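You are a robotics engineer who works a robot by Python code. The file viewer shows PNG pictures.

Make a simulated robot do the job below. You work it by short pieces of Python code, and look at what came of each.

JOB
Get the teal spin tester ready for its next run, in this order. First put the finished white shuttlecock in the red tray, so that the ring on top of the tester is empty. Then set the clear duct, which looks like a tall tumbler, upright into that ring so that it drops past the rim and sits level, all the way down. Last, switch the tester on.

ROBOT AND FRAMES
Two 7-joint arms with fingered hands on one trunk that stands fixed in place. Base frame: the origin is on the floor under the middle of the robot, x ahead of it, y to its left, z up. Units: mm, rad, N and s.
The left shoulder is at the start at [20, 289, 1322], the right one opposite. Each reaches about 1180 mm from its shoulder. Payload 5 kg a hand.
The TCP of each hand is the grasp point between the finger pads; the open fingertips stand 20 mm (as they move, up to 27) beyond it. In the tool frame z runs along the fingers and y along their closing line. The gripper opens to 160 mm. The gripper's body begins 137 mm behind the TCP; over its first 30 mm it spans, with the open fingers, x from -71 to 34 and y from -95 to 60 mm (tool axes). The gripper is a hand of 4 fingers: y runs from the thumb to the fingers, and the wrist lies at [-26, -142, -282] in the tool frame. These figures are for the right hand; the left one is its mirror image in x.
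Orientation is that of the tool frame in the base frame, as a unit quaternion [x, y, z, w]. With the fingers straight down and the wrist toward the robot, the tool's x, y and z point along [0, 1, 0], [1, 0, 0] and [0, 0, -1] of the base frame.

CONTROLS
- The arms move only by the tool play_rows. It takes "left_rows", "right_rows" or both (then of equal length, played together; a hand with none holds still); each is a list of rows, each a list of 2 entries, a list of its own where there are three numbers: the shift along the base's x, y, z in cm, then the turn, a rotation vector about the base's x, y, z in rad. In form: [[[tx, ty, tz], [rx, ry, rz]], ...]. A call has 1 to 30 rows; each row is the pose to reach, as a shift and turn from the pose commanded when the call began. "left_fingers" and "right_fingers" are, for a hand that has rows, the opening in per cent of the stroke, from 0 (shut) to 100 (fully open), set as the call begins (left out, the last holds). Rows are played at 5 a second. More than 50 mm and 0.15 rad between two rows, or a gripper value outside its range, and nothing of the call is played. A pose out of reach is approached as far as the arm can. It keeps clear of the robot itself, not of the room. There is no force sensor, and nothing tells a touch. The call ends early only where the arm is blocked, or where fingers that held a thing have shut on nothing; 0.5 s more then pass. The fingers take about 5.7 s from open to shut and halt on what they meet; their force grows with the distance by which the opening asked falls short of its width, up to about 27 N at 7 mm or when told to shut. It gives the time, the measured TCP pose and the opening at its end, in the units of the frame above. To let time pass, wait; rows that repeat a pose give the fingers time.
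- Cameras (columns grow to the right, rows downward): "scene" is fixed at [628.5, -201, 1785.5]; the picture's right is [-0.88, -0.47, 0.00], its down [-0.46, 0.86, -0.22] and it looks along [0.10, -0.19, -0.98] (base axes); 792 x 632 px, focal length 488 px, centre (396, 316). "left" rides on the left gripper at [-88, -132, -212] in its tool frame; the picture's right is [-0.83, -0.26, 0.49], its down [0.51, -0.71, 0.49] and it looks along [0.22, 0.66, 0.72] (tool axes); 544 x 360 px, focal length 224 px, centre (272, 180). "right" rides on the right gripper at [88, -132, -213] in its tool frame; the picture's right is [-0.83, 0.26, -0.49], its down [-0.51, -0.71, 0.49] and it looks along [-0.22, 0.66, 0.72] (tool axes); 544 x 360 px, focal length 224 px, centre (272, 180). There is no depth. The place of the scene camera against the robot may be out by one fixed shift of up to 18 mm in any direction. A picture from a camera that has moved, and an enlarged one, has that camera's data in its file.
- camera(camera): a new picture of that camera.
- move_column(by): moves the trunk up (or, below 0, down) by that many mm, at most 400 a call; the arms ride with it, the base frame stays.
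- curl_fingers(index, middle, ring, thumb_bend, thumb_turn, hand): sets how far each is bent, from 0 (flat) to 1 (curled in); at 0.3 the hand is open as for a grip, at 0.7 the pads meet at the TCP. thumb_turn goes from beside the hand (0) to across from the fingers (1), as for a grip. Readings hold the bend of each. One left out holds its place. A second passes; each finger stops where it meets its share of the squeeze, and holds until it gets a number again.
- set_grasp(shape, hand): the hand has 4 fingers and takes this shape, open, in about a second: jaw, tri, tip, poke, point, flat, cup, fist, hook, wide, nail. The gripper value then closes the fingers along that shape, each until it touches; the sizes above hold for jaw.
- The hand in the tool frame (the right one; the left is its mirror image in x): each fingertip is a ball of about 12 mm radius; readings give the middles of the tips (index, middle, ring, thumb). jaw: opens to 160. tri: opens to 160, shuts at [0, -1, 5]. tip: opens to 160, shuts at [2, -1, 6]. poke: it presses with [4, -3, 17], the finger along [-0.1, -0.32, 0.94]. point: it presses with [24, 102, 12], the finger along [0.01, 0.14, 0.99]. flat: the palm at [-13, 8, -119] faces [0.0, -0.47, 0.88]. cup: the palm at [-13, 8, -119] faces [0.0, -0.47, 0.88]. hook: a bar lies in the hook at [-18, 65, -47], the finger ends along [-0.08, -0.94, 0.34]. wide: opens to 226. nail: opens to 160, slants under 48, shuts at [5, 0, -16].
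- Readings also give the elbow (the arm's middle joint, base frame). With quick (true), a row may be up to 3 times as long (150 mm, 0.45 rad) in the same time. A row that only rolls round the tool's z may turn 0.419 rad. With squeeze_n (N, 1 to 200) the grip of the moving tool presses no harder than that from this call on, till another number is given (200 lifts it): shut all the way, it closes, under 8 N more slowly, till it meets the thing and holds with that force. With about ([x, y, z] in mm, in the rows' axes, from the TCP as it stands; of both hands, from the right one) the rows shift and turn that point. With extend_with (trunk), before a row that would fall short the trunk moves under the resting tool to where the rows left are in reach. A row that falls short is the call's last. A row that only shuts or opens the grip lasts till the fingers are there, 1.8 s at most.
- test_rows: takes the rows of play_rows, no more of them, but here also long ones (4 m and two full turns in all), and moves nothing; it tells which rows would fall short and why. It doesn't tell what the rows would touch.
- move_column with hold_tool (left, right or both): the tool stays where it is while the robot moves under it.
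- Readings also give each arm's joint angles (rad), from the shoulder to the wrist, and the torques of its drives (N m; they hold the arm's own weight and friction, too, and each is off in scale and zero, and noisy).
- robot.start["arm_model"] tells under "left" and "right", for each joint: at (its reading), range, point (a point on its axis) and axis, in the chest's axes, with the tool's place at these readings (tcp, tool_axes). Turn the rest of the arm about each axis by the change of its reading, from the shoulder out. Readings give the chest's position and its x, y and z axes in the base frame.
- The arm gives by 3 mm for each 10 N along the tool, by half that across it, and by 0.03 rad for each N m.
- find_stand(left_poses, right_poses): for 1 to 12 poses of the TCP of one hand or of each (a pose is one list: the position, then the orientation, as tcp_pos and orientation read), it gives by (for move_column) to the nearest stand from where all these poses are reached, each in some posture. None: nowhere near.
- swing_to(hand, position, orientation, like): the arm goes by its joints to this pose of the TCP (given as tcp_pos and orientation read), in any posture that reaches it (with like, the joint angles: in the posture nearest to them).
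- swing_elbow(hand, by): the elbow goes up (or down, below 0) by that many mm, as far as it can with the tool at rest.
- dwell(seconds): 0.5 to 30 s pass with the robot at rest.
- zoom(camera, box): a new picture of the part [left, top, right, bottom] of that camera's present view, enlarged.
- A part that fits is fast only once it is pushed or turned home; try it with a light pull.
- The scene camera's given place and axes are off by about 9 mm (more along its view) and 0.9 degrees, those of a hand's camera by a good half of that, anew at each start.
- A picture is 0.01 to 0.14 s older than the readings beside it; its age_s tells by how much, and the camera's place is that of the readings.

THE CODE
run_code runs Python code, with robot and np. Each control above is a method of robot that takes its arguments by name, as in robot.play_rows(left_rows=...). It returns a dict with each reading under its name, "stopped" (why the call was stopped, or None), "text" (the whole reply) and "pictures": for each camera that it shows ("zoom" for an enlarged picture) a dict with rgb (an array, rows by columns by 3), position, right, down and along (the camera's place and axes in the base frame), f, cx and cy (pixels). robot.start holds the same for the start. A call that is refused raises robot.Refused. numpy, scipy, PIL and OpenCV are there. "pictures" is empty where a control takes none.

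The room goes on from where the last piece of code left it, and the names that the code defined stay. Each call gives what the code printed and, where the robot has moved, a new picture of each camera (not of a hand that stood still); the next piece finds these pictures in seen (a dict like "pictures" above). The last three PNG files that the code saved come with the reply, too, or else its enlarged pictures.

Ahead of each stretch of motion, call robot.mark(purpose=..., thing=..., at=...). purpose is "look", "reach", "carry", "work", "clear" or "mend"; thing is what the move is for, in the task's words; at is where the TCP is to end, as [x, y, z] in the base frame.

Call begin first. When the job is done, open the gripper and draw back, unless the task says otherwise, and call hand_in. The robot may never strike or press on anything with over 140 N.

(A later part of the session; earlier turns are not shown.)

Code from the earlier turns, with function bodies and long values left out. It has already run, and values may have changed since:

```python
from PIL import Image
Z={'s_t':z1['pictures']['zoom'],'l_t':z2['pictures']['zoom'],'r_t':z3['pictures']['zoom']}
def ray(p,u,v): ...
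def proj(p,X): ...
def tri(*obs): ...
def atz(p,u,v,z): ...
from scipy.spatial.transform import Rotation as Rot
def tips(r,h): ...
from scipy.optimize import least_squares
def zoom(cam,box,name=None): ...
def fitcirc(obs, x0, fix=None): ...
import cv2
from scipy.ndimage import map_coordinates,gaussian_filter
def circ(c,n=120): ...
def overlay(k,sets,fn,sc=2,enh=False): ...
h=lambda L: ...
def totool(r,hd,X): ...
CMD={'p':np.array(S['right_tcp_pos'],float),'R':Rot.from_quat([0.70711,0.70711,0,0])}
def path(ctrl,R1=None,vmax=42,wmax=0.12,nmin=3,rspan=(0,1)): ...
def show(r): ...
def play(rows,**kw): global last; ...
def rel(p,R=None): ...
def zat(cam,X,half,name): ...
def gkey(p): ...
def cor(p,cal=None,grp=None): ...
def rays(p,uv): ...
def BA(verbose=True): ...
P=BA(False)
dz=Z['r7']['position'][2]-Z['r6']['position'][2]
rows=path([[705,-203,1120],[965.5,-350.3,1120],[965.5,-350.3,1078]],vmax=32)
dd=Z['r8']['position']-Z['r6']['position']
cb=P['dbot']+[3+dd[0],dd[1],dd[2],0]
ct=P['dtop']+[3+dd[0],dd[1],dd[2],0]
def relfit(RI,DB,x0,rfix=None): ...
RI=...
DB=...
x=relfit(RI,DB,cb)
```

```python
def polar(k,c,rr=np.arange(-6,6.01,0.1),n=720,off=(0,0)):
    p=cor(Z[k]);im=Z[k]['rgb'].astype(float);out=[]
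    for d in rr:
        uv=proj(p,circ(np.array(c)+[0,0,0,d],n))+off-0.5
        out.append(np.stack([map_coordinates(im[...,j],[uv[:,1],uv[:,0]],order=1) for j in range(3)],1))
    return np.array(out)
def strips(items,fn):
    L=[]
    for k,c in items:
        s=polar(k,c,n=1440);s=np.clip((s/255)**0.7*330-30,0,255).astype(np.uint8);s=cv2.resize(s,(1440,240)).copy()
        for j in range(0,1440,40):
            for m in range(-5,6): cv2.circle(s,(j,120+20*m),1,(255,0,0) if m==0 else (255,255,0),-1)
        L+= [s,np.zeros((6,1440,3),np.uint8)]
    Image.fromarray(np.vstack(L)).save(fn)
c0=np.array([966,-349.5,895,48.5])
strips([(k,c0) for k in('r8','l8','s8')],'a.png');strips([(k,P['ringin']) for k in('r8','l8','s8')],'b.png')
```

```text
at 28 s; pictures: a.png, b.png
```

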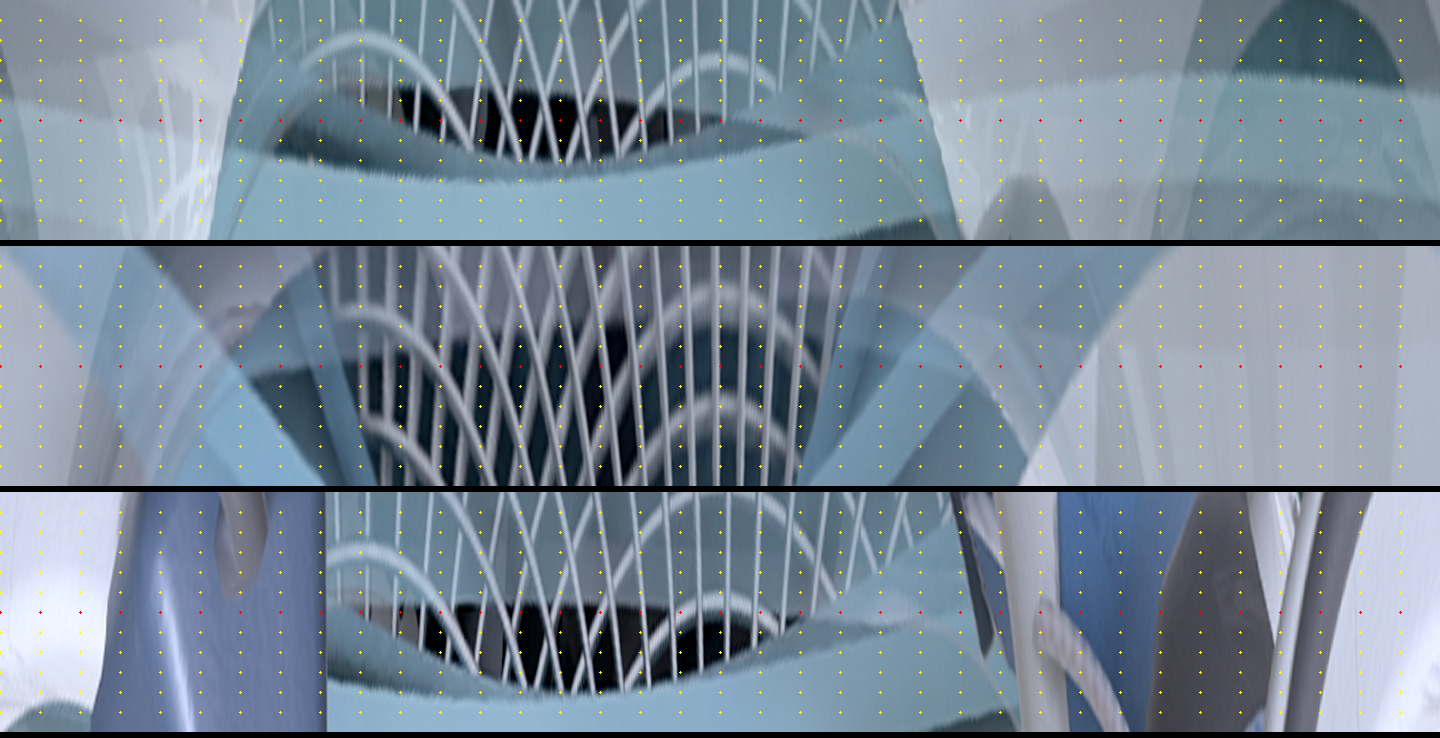

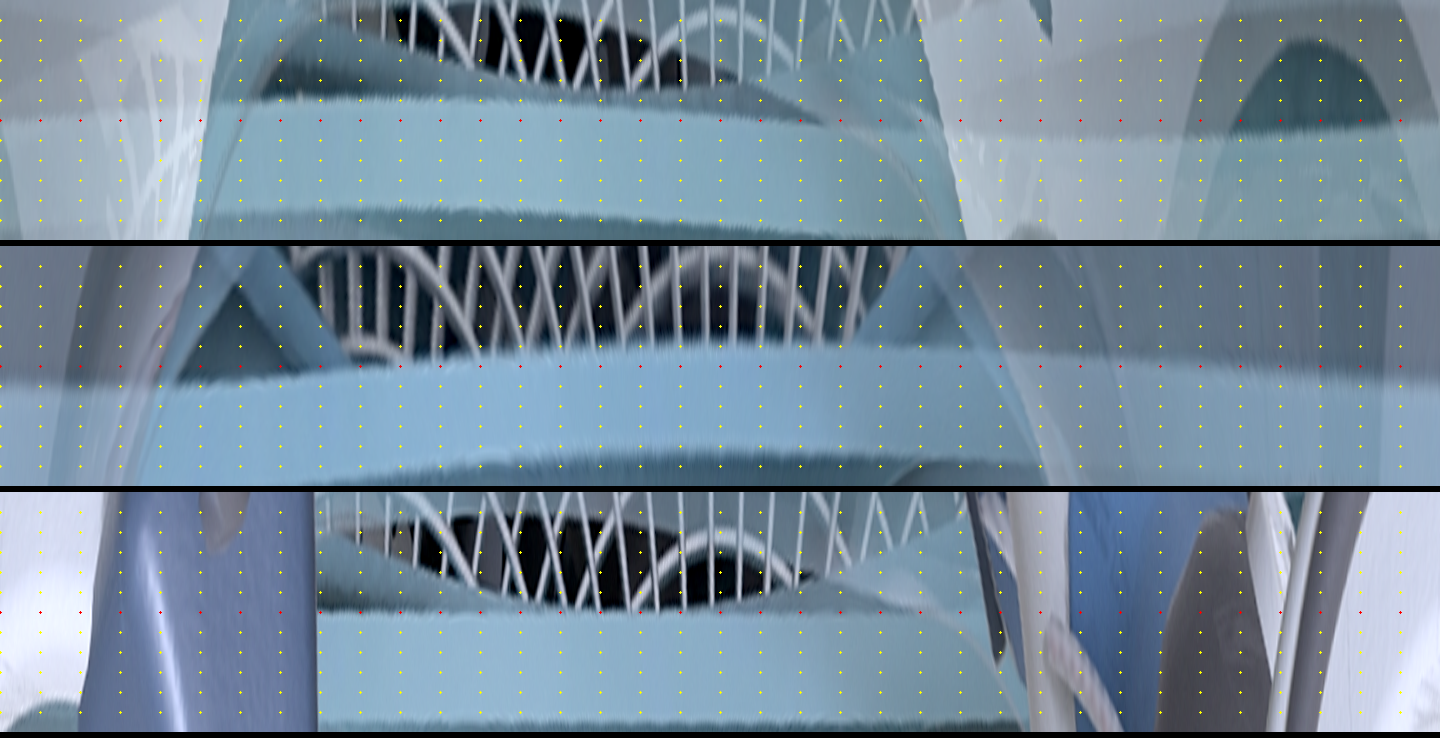

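```python
def fromstrip(k,c,L,row0):
    a=np.radians(np.array([q[0] for q in L])/4);rr=c[3]+(np.array([q[1] for q in L])-row0)/20
    return proj(cor(Z[k]),np.c_[c[0]+rr*np.cos(a),c[1]+rr*np.sin(a),np.full(len(a),c[2])]).tolist()
DB={'r8':fromstrip('r8',c0,[(340,76),(440,88),(540,93),(620,101),(700,113),(780,127)],120),
'l8':fromstrip('l8',c0,[(265,378),(330,364),(460,338),(560,327),(720,325),(880,344),(940,357)],366),
's8':fromstrip('s8',c0,[(360,607),(460,605),(560,604),(660,607),(780,616),(860,622)],612)}
q=P['ringin']
RI={'r8':fromstrip('r8',q,[(40,116),(200,101),(400,97),(600,108),(760,120),(1100,139),(1300,131)],120),
'l8':fromstrip('l8',q,[(40,385),(220,384),(450,358),(720,343),(920,346),(1200,366),(1400,383)],366),
's8':fromstrip('s8',q,[(360,612),(480,612),(600,612),(720,612),(820,612)],612)}
x=relfit(RI,DB,cb)
print(Rot.from_quat(last['right_orientation']).apply([0,0,185]))
```

```text
fit [ 966.   -350.    895.93   48.6 ] rel [-2.75 -1.07 13.02 -1.87] sd [0.14 0.1  0.16 0.08] off [ 3.1  1.4 -3.8 -0.4  0.4  0.5] rms 0.17
[   0.26166562    1.30832811 -184.99518861]
at 28 s; pictures: none, as the robot has not moved
```

```python
robot.mark(purpose='carry',thing='clear duct',at=[967,-349,1053])
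r=play(path([CMD['p']+[2.7,1.0,-9.5]],vmax=6))
zat('right',[969,-349,890],65,'r9');zat('left',[969,-349,890],50,'l9');zat('scene',[969,-349,890],65,'s9')
dd=Z['r9']['position']-Z['r8']['position'];print(dd)
c0=np.array([968.7,-349,886.5,48.6])
strips([(k,c0) for k in('r9','l9','s9')],'a.png');overlay('l9',[circ(c0,40)],'b.png')
```

```text
t 28.9 stopped None cmd [ 968.2 -349.3 1068.5]
  tcp_pos [968.7, -347.1, 1069.4]
  orientation [0.707, 0.707, 0.003, -0.002]
  grip_width 127.3
  bend [0.34, 0.38, 1.0, 0.41, 0.99]
  fingertips [[14.9, 82.0, 7.3], [-16.0, 76.7, 5.8], [-45.3, -6.5, -102.6], [0.1, -71.8, 5.1]]
  joint angles [2.044, 0.278, 0.344, 0.941, -0.599, -0.525, 0.202]
  joint torques [63.82, -5.95, 10.76, -21.32, -0.3, 4.13, 0.64]
  elbow [421.0, -398.9, 1490.6]
  chest [12.2, -1.2, 1320.4] left [600.1, 8.6, 1058.7]
[ 4.8  1.9 -9.1]
at 29 s; pictures: scene, right, a.png, b.png
```

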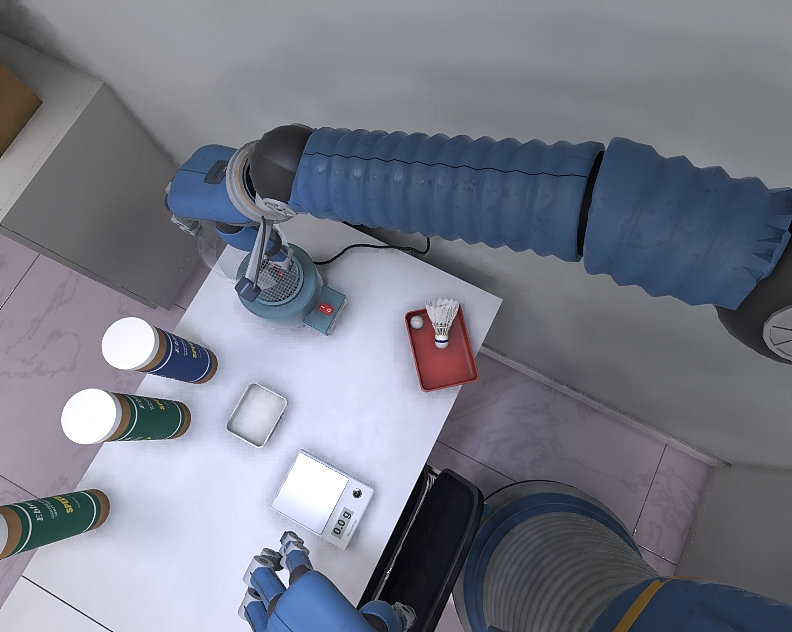

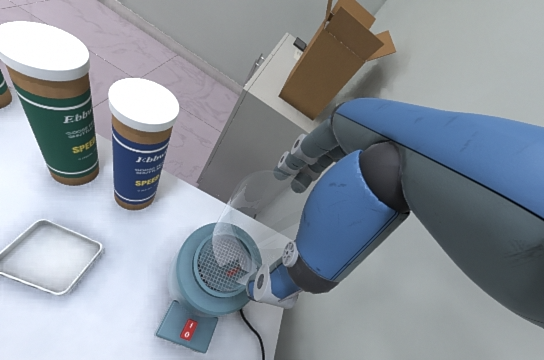

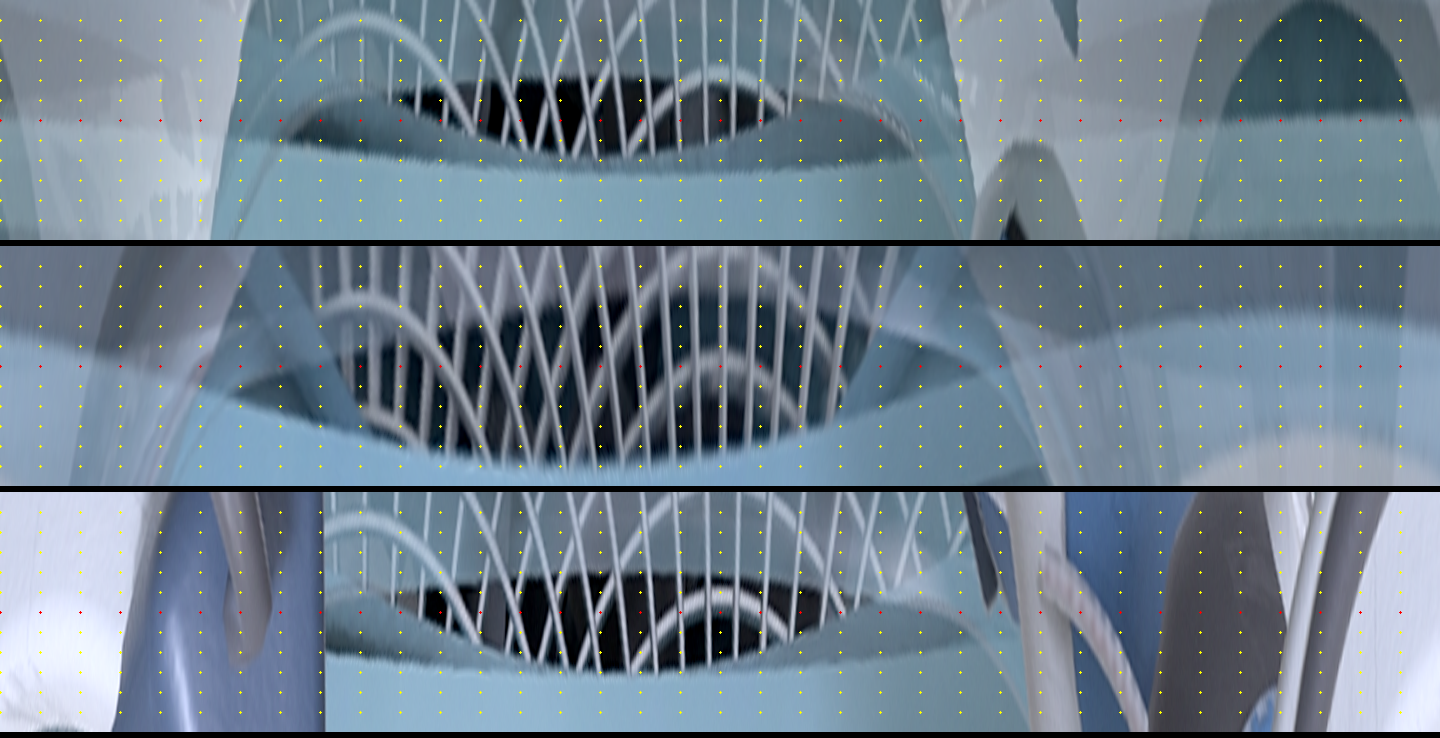

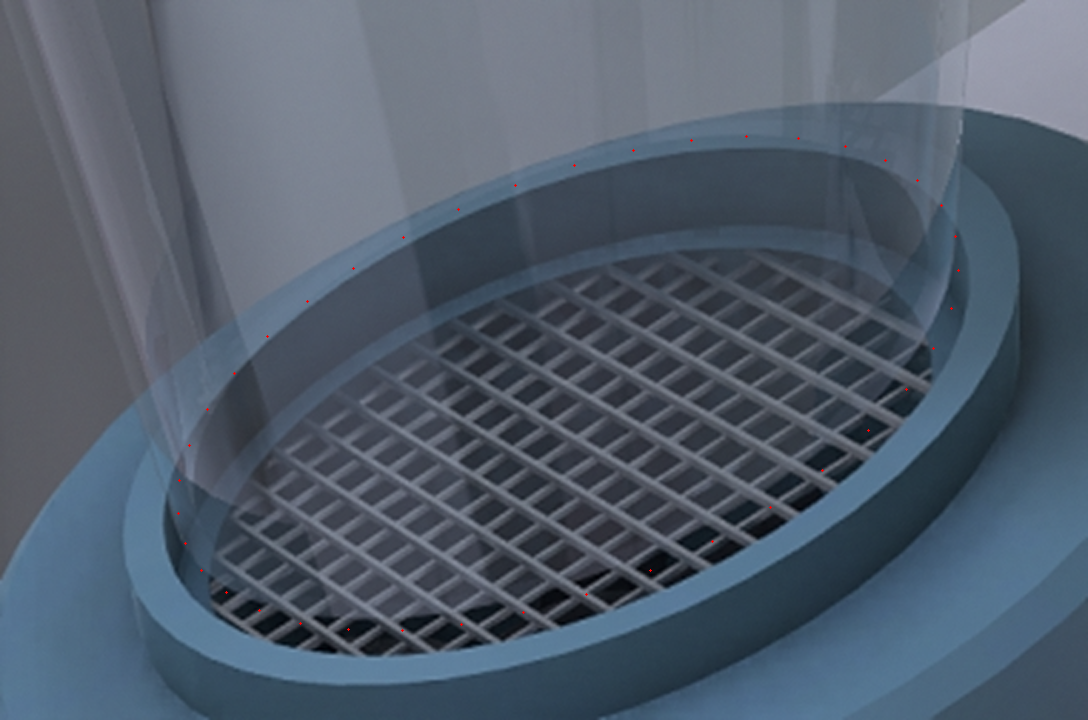

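```python
DB={'r9':fromstrip('r9',c0,[(340,106),(420,91),(500,81),(600,76),(660,77),(780,89),(840,103)],120),
'l9':fromstrip('l9',c0,[(270,376),(330,361),(480,321),(600,296),(680,290),(780,303),(900,336),(950,357)],366),
's9':fromstrip('s9',c0,[(350,600),(440,589),(520,579),(620,574),(700,576),(780,583),(860,597),(910,608)],612)}
RI={'r9':fromstrip('r9',c0,[(40,118),(200,130),(320,146),(450,163),(620,174),(820,168),(1120,130),(1330,115)],120),
'l9':fromstrip('l9',c0,[(40,336),(200,387),(300,418),(560,470),(700,459),(900,396),(1260,312),(1400,322)],366),
's9':fromstrip('s9',c0,[(350,655),(450,666),(600,674),(760,670),(880,657)],612)}
x=relfit(RI,DB,c0,48.6)
```

```text
fit [ 970.47 -349.64  886.73   48.62] rel [ 1.73 -0.72  3.82 -1.84] sd [0.15 0.11 0.22 0.02] off [ 1.1  0.9 -2.2 -2.2  0.9 -0.1] rms 0.25
at 29 s; pictures: none, as the robot has not moved
```

```python
p=cor(Z['l9'])
for uv in h([(760,226),(560,272),(360,366)]):
    uv=np.array(uv)-x[6:8]
    print([ (z,round(float(np.hypot(*(atz(p,*uv,z)[:2]-P['ringin'][:2]))),1)) for z in (869,870,871,872,873)])
rows=[[[-0.13,0.05,-0.08],[0,0,0]],[[-0.17,0.07,-0.2],[0,0,0]],[[-0.17,0.07,-0.4],[0,0,0]],[[-0.17,0.07,-0.65],[0,0,0]],[[-0.17,0.07,-0.8],[0,0,0]]]
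r=play(rows)
zat('right',[969,-349,890],65,'r10');zat('left',[969,-349,890],50,'l10');zat('scene',[969,-349,890],65,'s10')
print(Z['r10']['position']-Z['r9']['position'])
c0=np.array([968.7,-349,879,48.6])
strips([(k,P['ringin']) for k in('r10','l10','s10')],'a.png');overlay('l10',[circ(c0,40)],'b.png');overlay('r10',[circ(c0,40)],'c.png')
```

```text
[(869, 52.6), (870, 51.3), (871, 50.0), (872, 48.8), (873, 47.5)]
[(869, 49.8), (870, 48.2), (871, 46.7), (872, 45.2), (873, 43.6)]
[(869, 49.9), (870, 48.5), (871, 47.2), (872, 45.8), (873, 44.4)]
t 30.0 stopped None cmd [ 966.5 -348.6 1060.5]
  tcp_pos [966.1, -347.1, 1065.0]
  orientation [0.708, 0.706, -0.002, -0.004]
  grip_width 127.2
  bend [0.34, 0.38, 1.0, 0.41, 0.99]
  fingertips [[14.9, 82.0, 7.3], [-16.0, 76.7, 5.8], [-45.3, -6.5, -102.6], [0.1, -71.8, 5.1]]
  joint angles [2.039, 0.274, 0.342, 0.937, -0.597, -0.531, 0.202]
  joint torques [60.65, -5.54, 10.74, -20.41, -0.22, 3.6, 0.54]
  elbow [423.6, -397.5, 1489.6]
  chest [11.8, -1.0, 1320.4] left [599.8, 8.8, 1058.9]
[-1.3  0.7 -2.4]
at 30 s; pictures: scene, right, a.png, b.png, c.png
```

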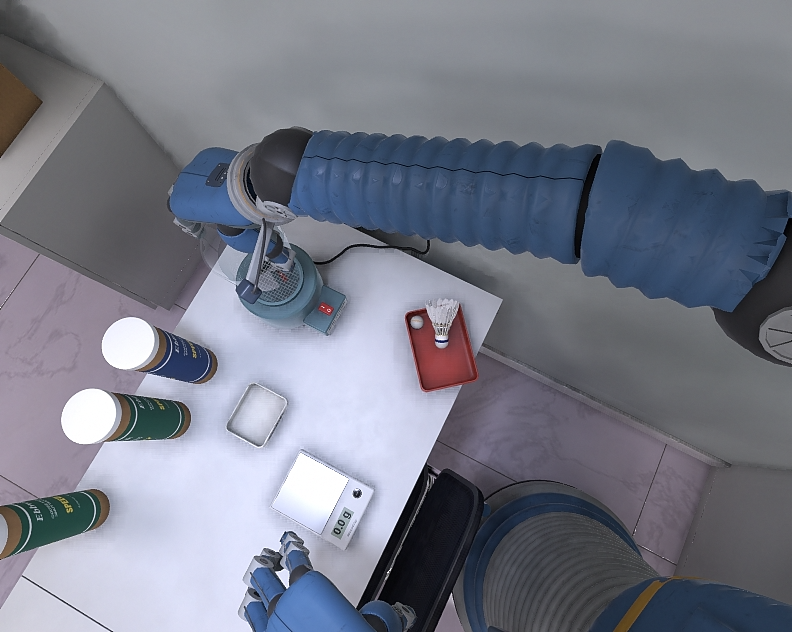

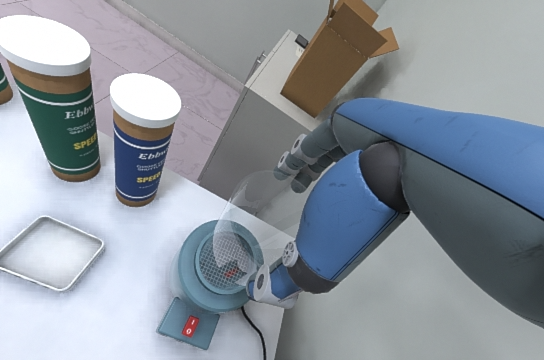

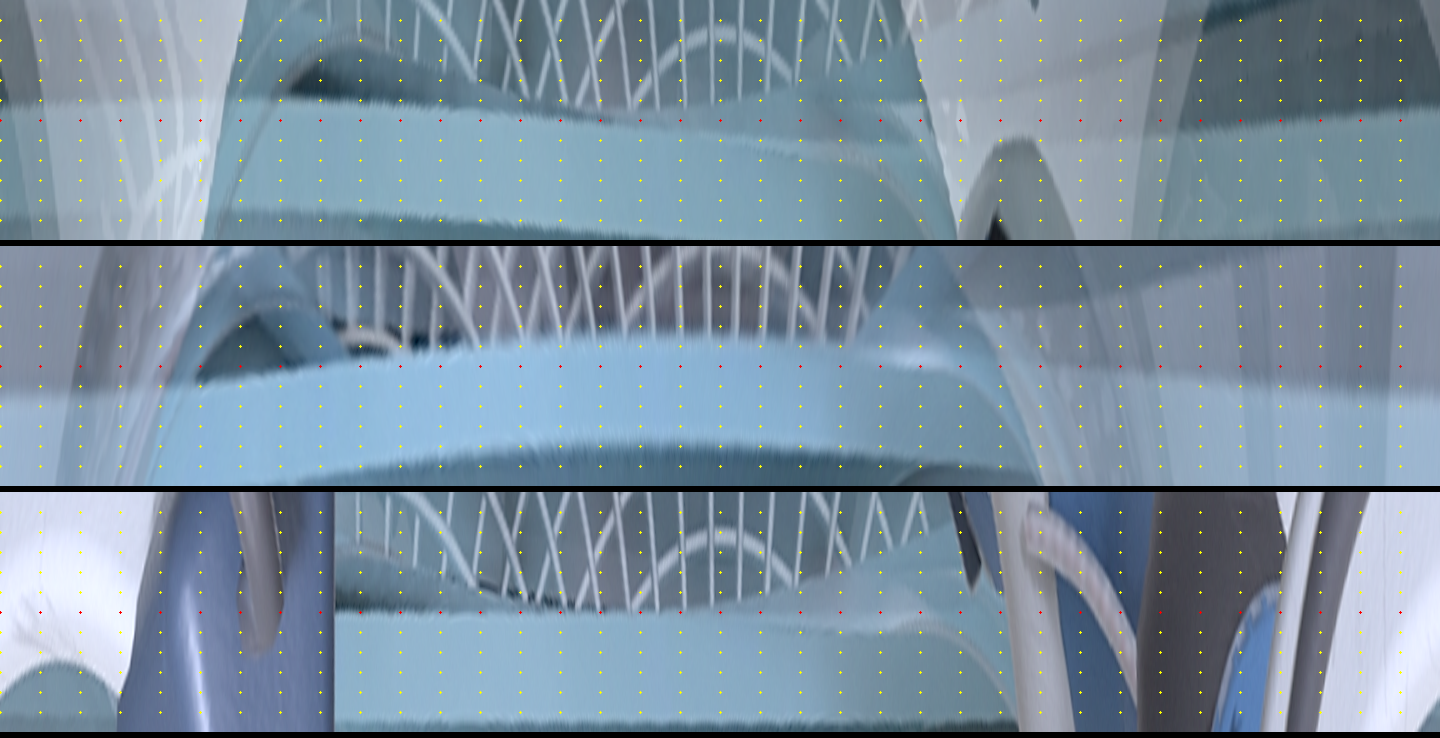

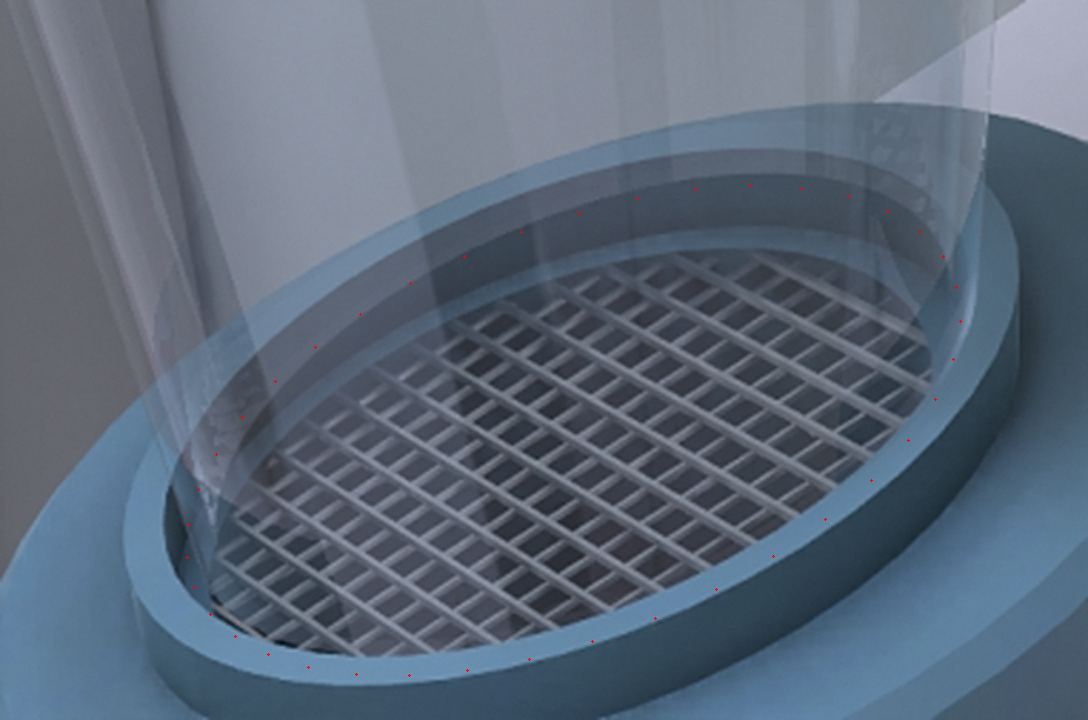

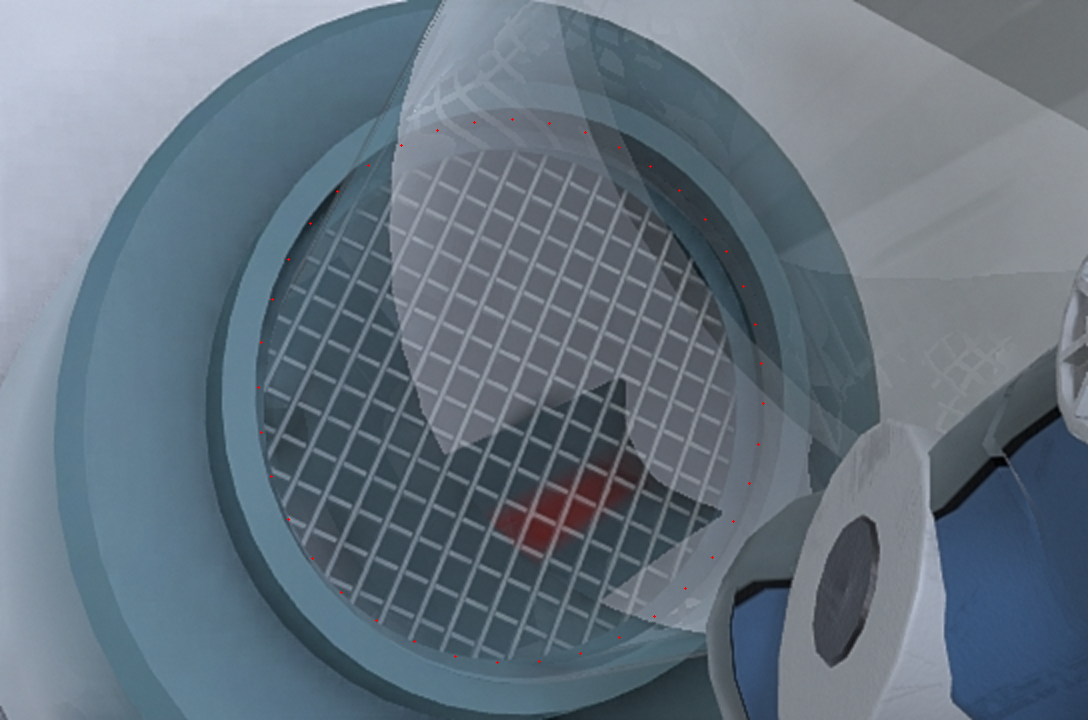

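```python
q=P['ringin']
DB={'r10':fromstrip('r10',q,[(330,60),(560,113),(760,144),(850,163)],120),
'l10':fromstrip('l10',q,[(270,316),(350,321),(440,333),(900,366)],366),
's10':fromstrip('s10',q,[(490,589),(560,601),(800,628),(880,633)],612)}
RI={'r10':fromstrip('r10',q,[(40,104),(300,97),(450,107),(600,123),(760,138),(1220,128),(1400,108)],120),
'l10':fromstrip('l10',q,[(40,393),(220,383),(420,352),(660,333),(1100,368),(1300,389),(1420,394)],366),
's10':fromstrip('s10',q,[(360,612),(480,612),(600,612),(720,612)],612)}
x=relfit(RI,DB,c0,48.6)
def strips2(items,fn):
    L=[]
    for k,c in items:
        s=polar(k,c,rr=np.arange(-5,5.01,0.05),n=1440).mean(2)[:,300:1020];s=gaussian_filter(s,(1,2))
        m=np.median(s[140:190],axis=0);s=np.clip(128+(s-m)*5,0,255).astype(np.uint8);s=cv2.cvtColor(cv2.resize(s,(1440,300)),cv2.COLOR_GRAY2RGB)
        for j in range(0,1440,40):
            for mm in range(-4,5): cv2.circle(s,(j,150+30*mm),1,(255,0,0) if mm==0 else (255,255,0),-1)
        L+=[s]
    Image.fromarray(np.vstack(L)).save(fn)
strips2([(k,q) for k in('r10','l10','s10')],'a.png')
```

```text
fit [ 966.15 -349.46  882.59   48.62] rel [-2.59 -0.53 -0.32 -1.84] sd [0.21 0.18 0.39 0.03] off [ 1.3  2.7 -2.6 -1.9  0.7 -0.9] rms 0.29
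at 30 s; pictures: a.png
```

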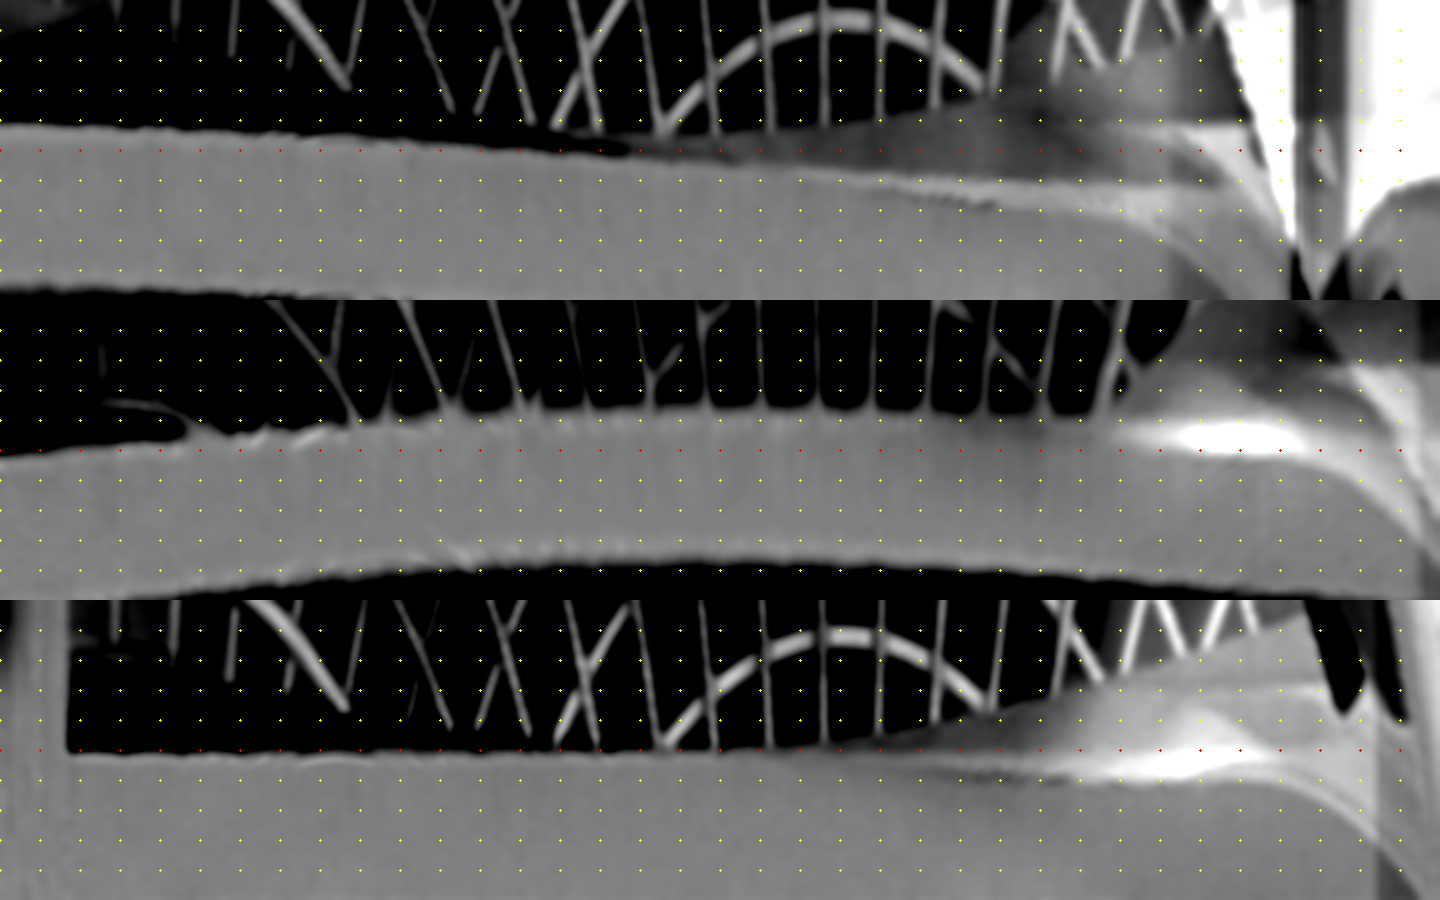

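```python
rows=[[[0.09,0.06,0.08],[0,0,0]],[[0.18,0.12,0.1],[0,0,0]],[[0.25,0.17,0.05],[0,0,0]],[[0.25,0.17,-0.1],[0,0,0]]]
r=play(rows)
zat('right',[969,-349,890],65,'r11');zat('left',[969,-349,890],50,'l11');zat('scene',[969,-349,890],65,'s11')
print(Z['r11']['position']-Z['r10']['position'])
c0=np.array([968.7,-349,878,48.6])
strips([(k,P['ringin']) for k in('r11','l11','s11')],'a.png');overlay('l11',[circ(c0,40)],'b.png');overlay('r11',[circ(c0,40)],'c.png')
```

```text
t 31.1 stopped None cmd [ 969.  -346.9 1059.5]
  tcp_pos [967.3, -344.4, 1065.2]
  orientation [0.708, 0.706, -0.003, -0.002]
  grip_width 126.8
  bend [0.34, 0.38, 1.0, 0.41, 0.99]
  fingertips [[14.9, 82.0, 7.3], [-16.0, 76.7, 5.8], [-45.3, -6.5, -102.6], [0.1, -71.8, 5.1]]
  joint angles [2.03, 0.267, 0.344, 0.92, -0.593, -0.541, 0.201]
  joint torques [59.32, -4.53, 9.83, -19.43, -0.41, 3.7, 0.38]
  elbow [424.1, -397.6, 1485.8]
  chest [11.6, -1.9, 1320.6] left [599.6, 8.9, 1058.9]
[ 3.5  2.4 -1.4]
at 31 s; pictures: scene, a.png, b.png, c.png
```

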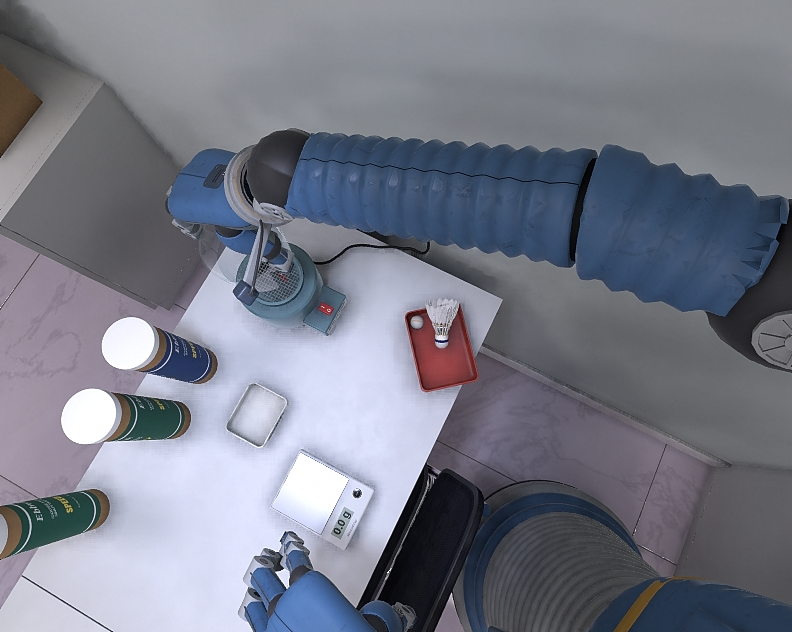

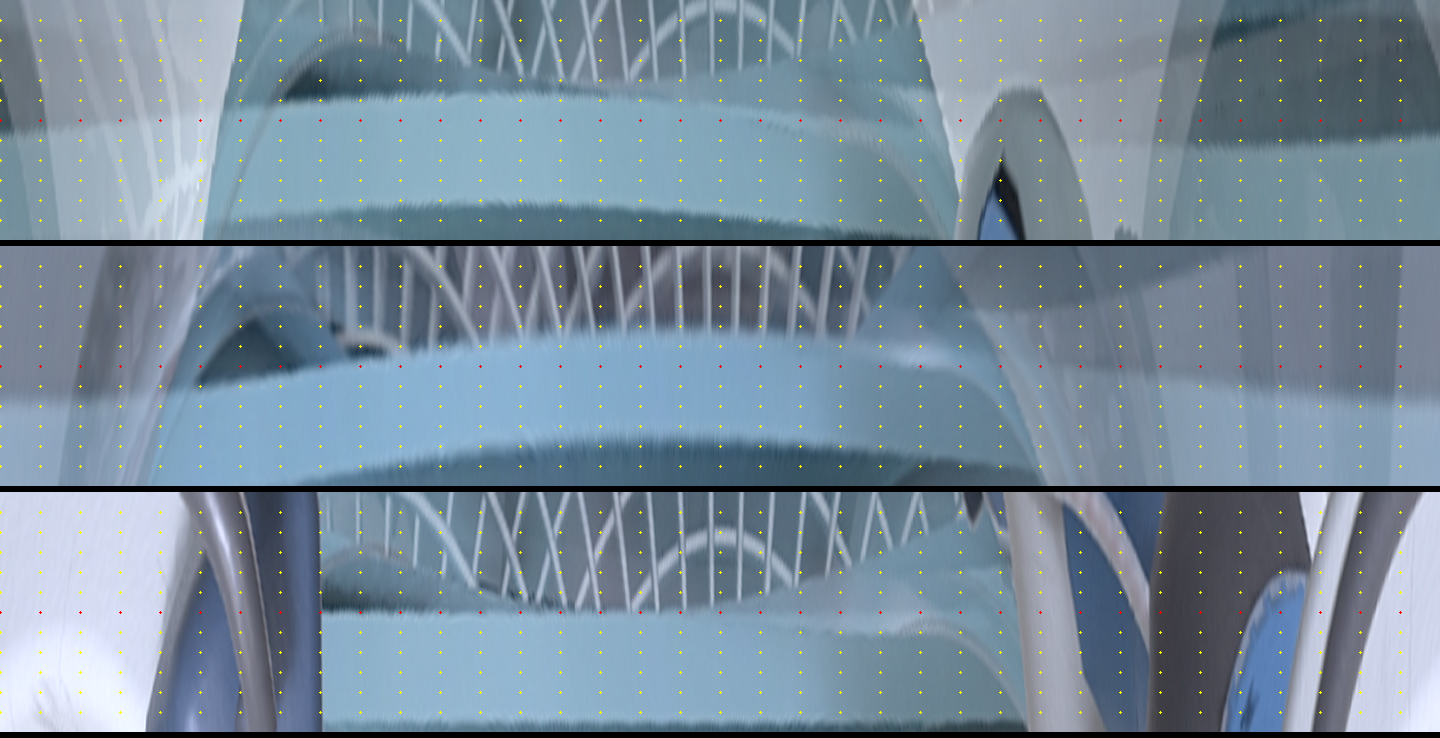

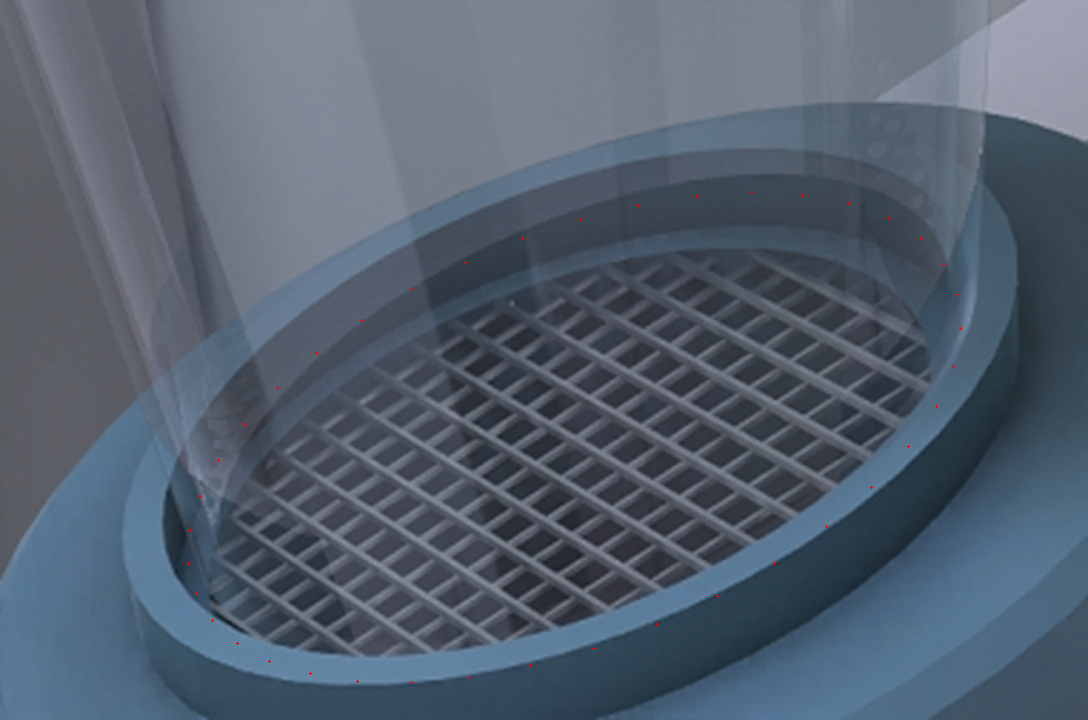

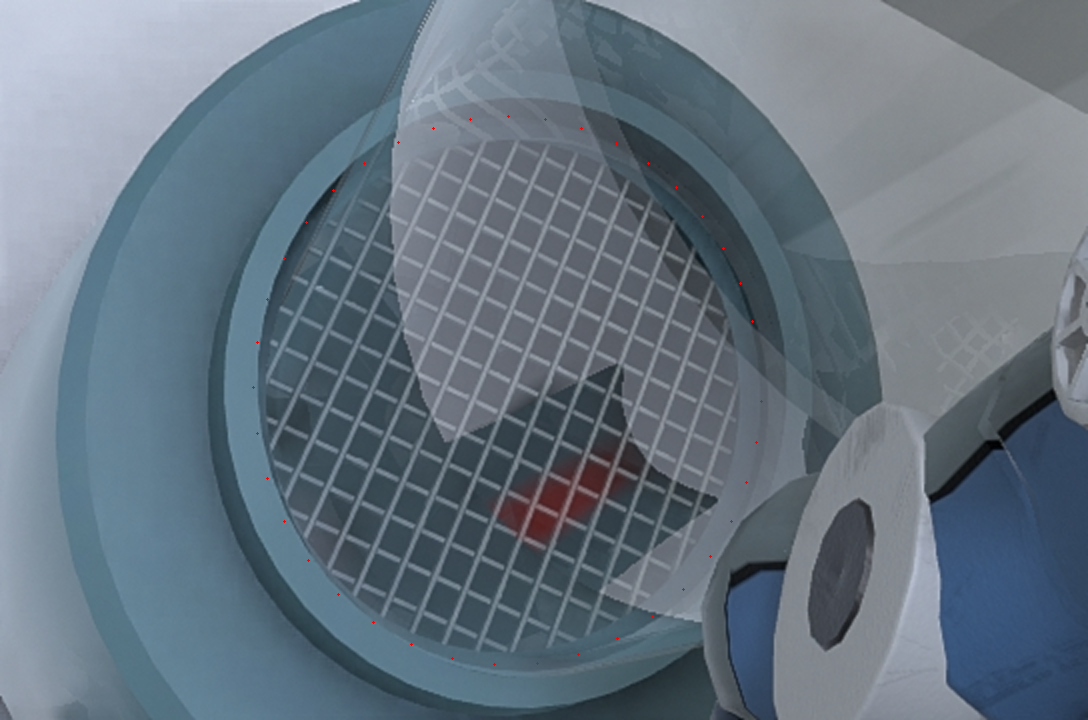

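```python
robot.mark(purpose='mend',thing='clear duct',at=[968,-348,1067])
r=play(path([[968.2,-347.6,1066.5]],vmax=4))
zat('right',[969,-349,890],65,'r12');zat('left',[969,-349,890],50,'l12');zat('scene',[969,-349,890],65,'s12')
print(Z['r12']['position']-Z['r11']['position'])
c0=np.array([968.7,-349,884,48.6])
strips([(k,P['ringin']) for k in('r12','l12','s12')],'a.png');overlay('l12',[circ(c0,40)],'b.png')
```

```text
t 32.8 stopped None cmd [ 968.2 -347.6 1066.5]
  tcp_pos [967.5, -346.9, 1067.3]
  orientation [0.708, 0.706, -0.001, 0.001]
  grip_width 126.9
  bend [0.34, 0.38, 1.0, 0.41, 0.99]
  fingertips [[14.9, 82.0, 7.3], [-16.0, 76.7, 5.8], [-45.3, -6.5, -102.6], [0.1, -71.8, 5.1]]
  joint angles [2.047, 0.271, 0.333, 0.946, -0.597, -0.522, 0.208]
  joint torques [63.26, -4.82, 10.59, -21.56, -0.35, 4.04, 0.6]
  elbow [419.1, -397.4, 1491.2]
  chest [11.4, -2.8, 1320.9] left [600.0, 8.8, 1058.7]
[-4.2 -0.7  2.3]
at 33 s; pictures: scene, right, a.png, b.png
```

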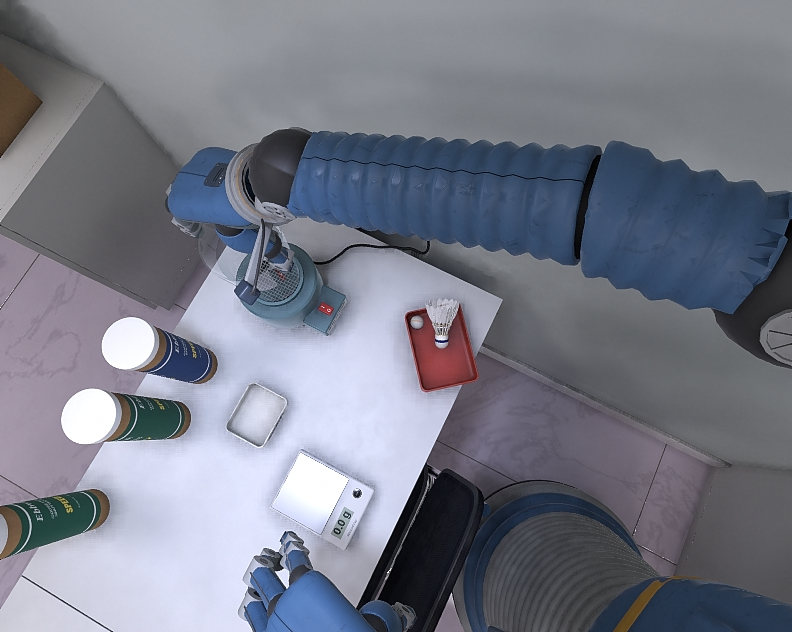

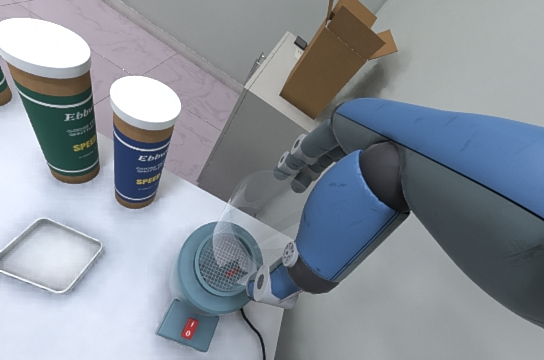

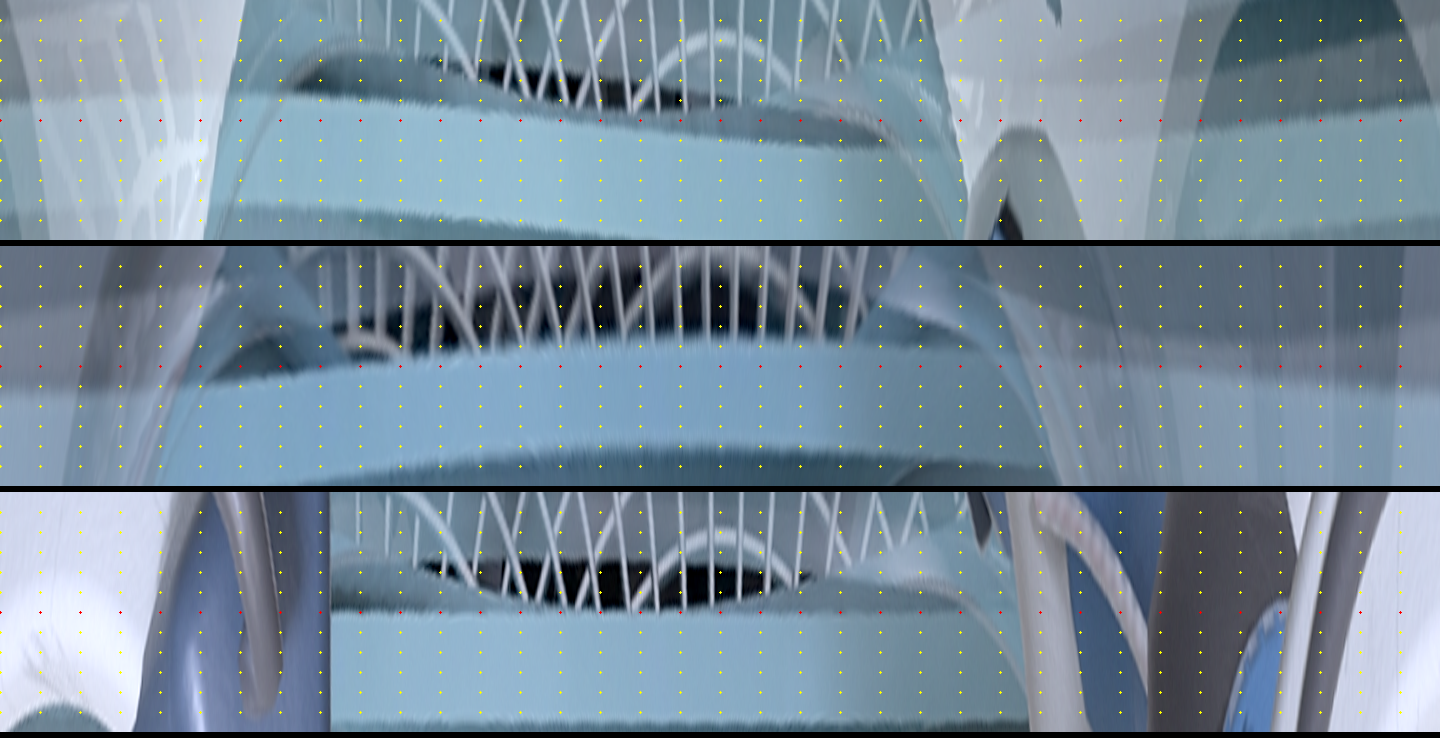

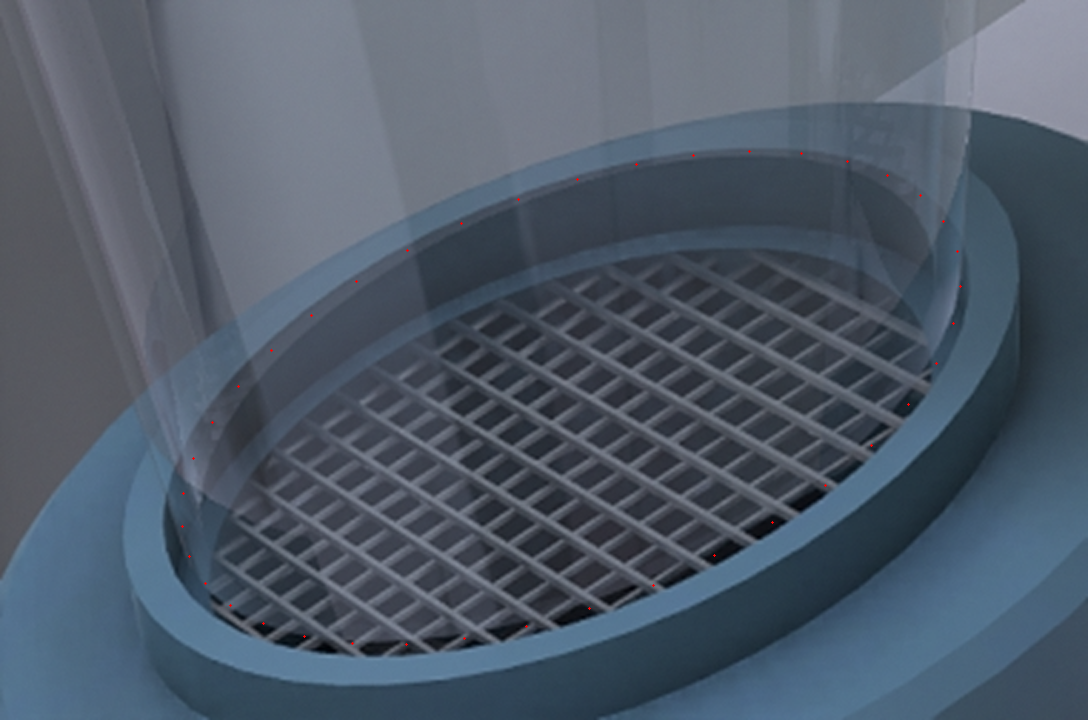

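```python
robot.mark(purpose='carry',thing='clear duct',at=[968,-347,1052])
rows=[[[0,0,z],[0,0,0]] for z in(-0.1,-0.28,-0.55,-0.9,-1.25,-1.48,-1.56)]
r=play(rows)
zat('right',[969,-349,890],65,'r13');zat('left',[969,-349,890],50,'l13');zat('scene',[969,-349,890],65,'s13')
print(Z['r13']['position']-Z['r12']['position'])
c0=np.array([968.7,-349,870,48.6])
overlay('l13',[circ(c0,40)],'b.png');overlay('r13',[circ(c0,40)],'c.png')
```

```text
t 34.3 stopped None cmd [ 968.2 -347.6 1050.9]
  tcp_pos [965.9, -344.6, 1055.8]
  orientation [0.708, 0.706, 0.0, 0.001]
  grip_width 126.9
  bend [0.34, 0.38, 1.0, 0.41, 0.99]
  fingertips [[14.9, 82.0, 7.3], [-16.0, 76.7, 5.8], [-45.3, -6.5, -102.6], [0.1, -71.8, 5.1]]
  joint angles [2.033, 0.265, 0.326, 0.951, -0.597, -0.501, 0.215]
  joint torques [61.51, -5.27, 10.55, -19.7, -0.2, 3.7, 0.6]
  elbow [422.8, -394.7, 1486.9]
  chest [11.0, -2.7, 1320.9] left [599.8, 8.8, 1058.9]
[  0.    1.8 -12.3]
at 34 s; pictures: scene, right, b.png, c.png
```

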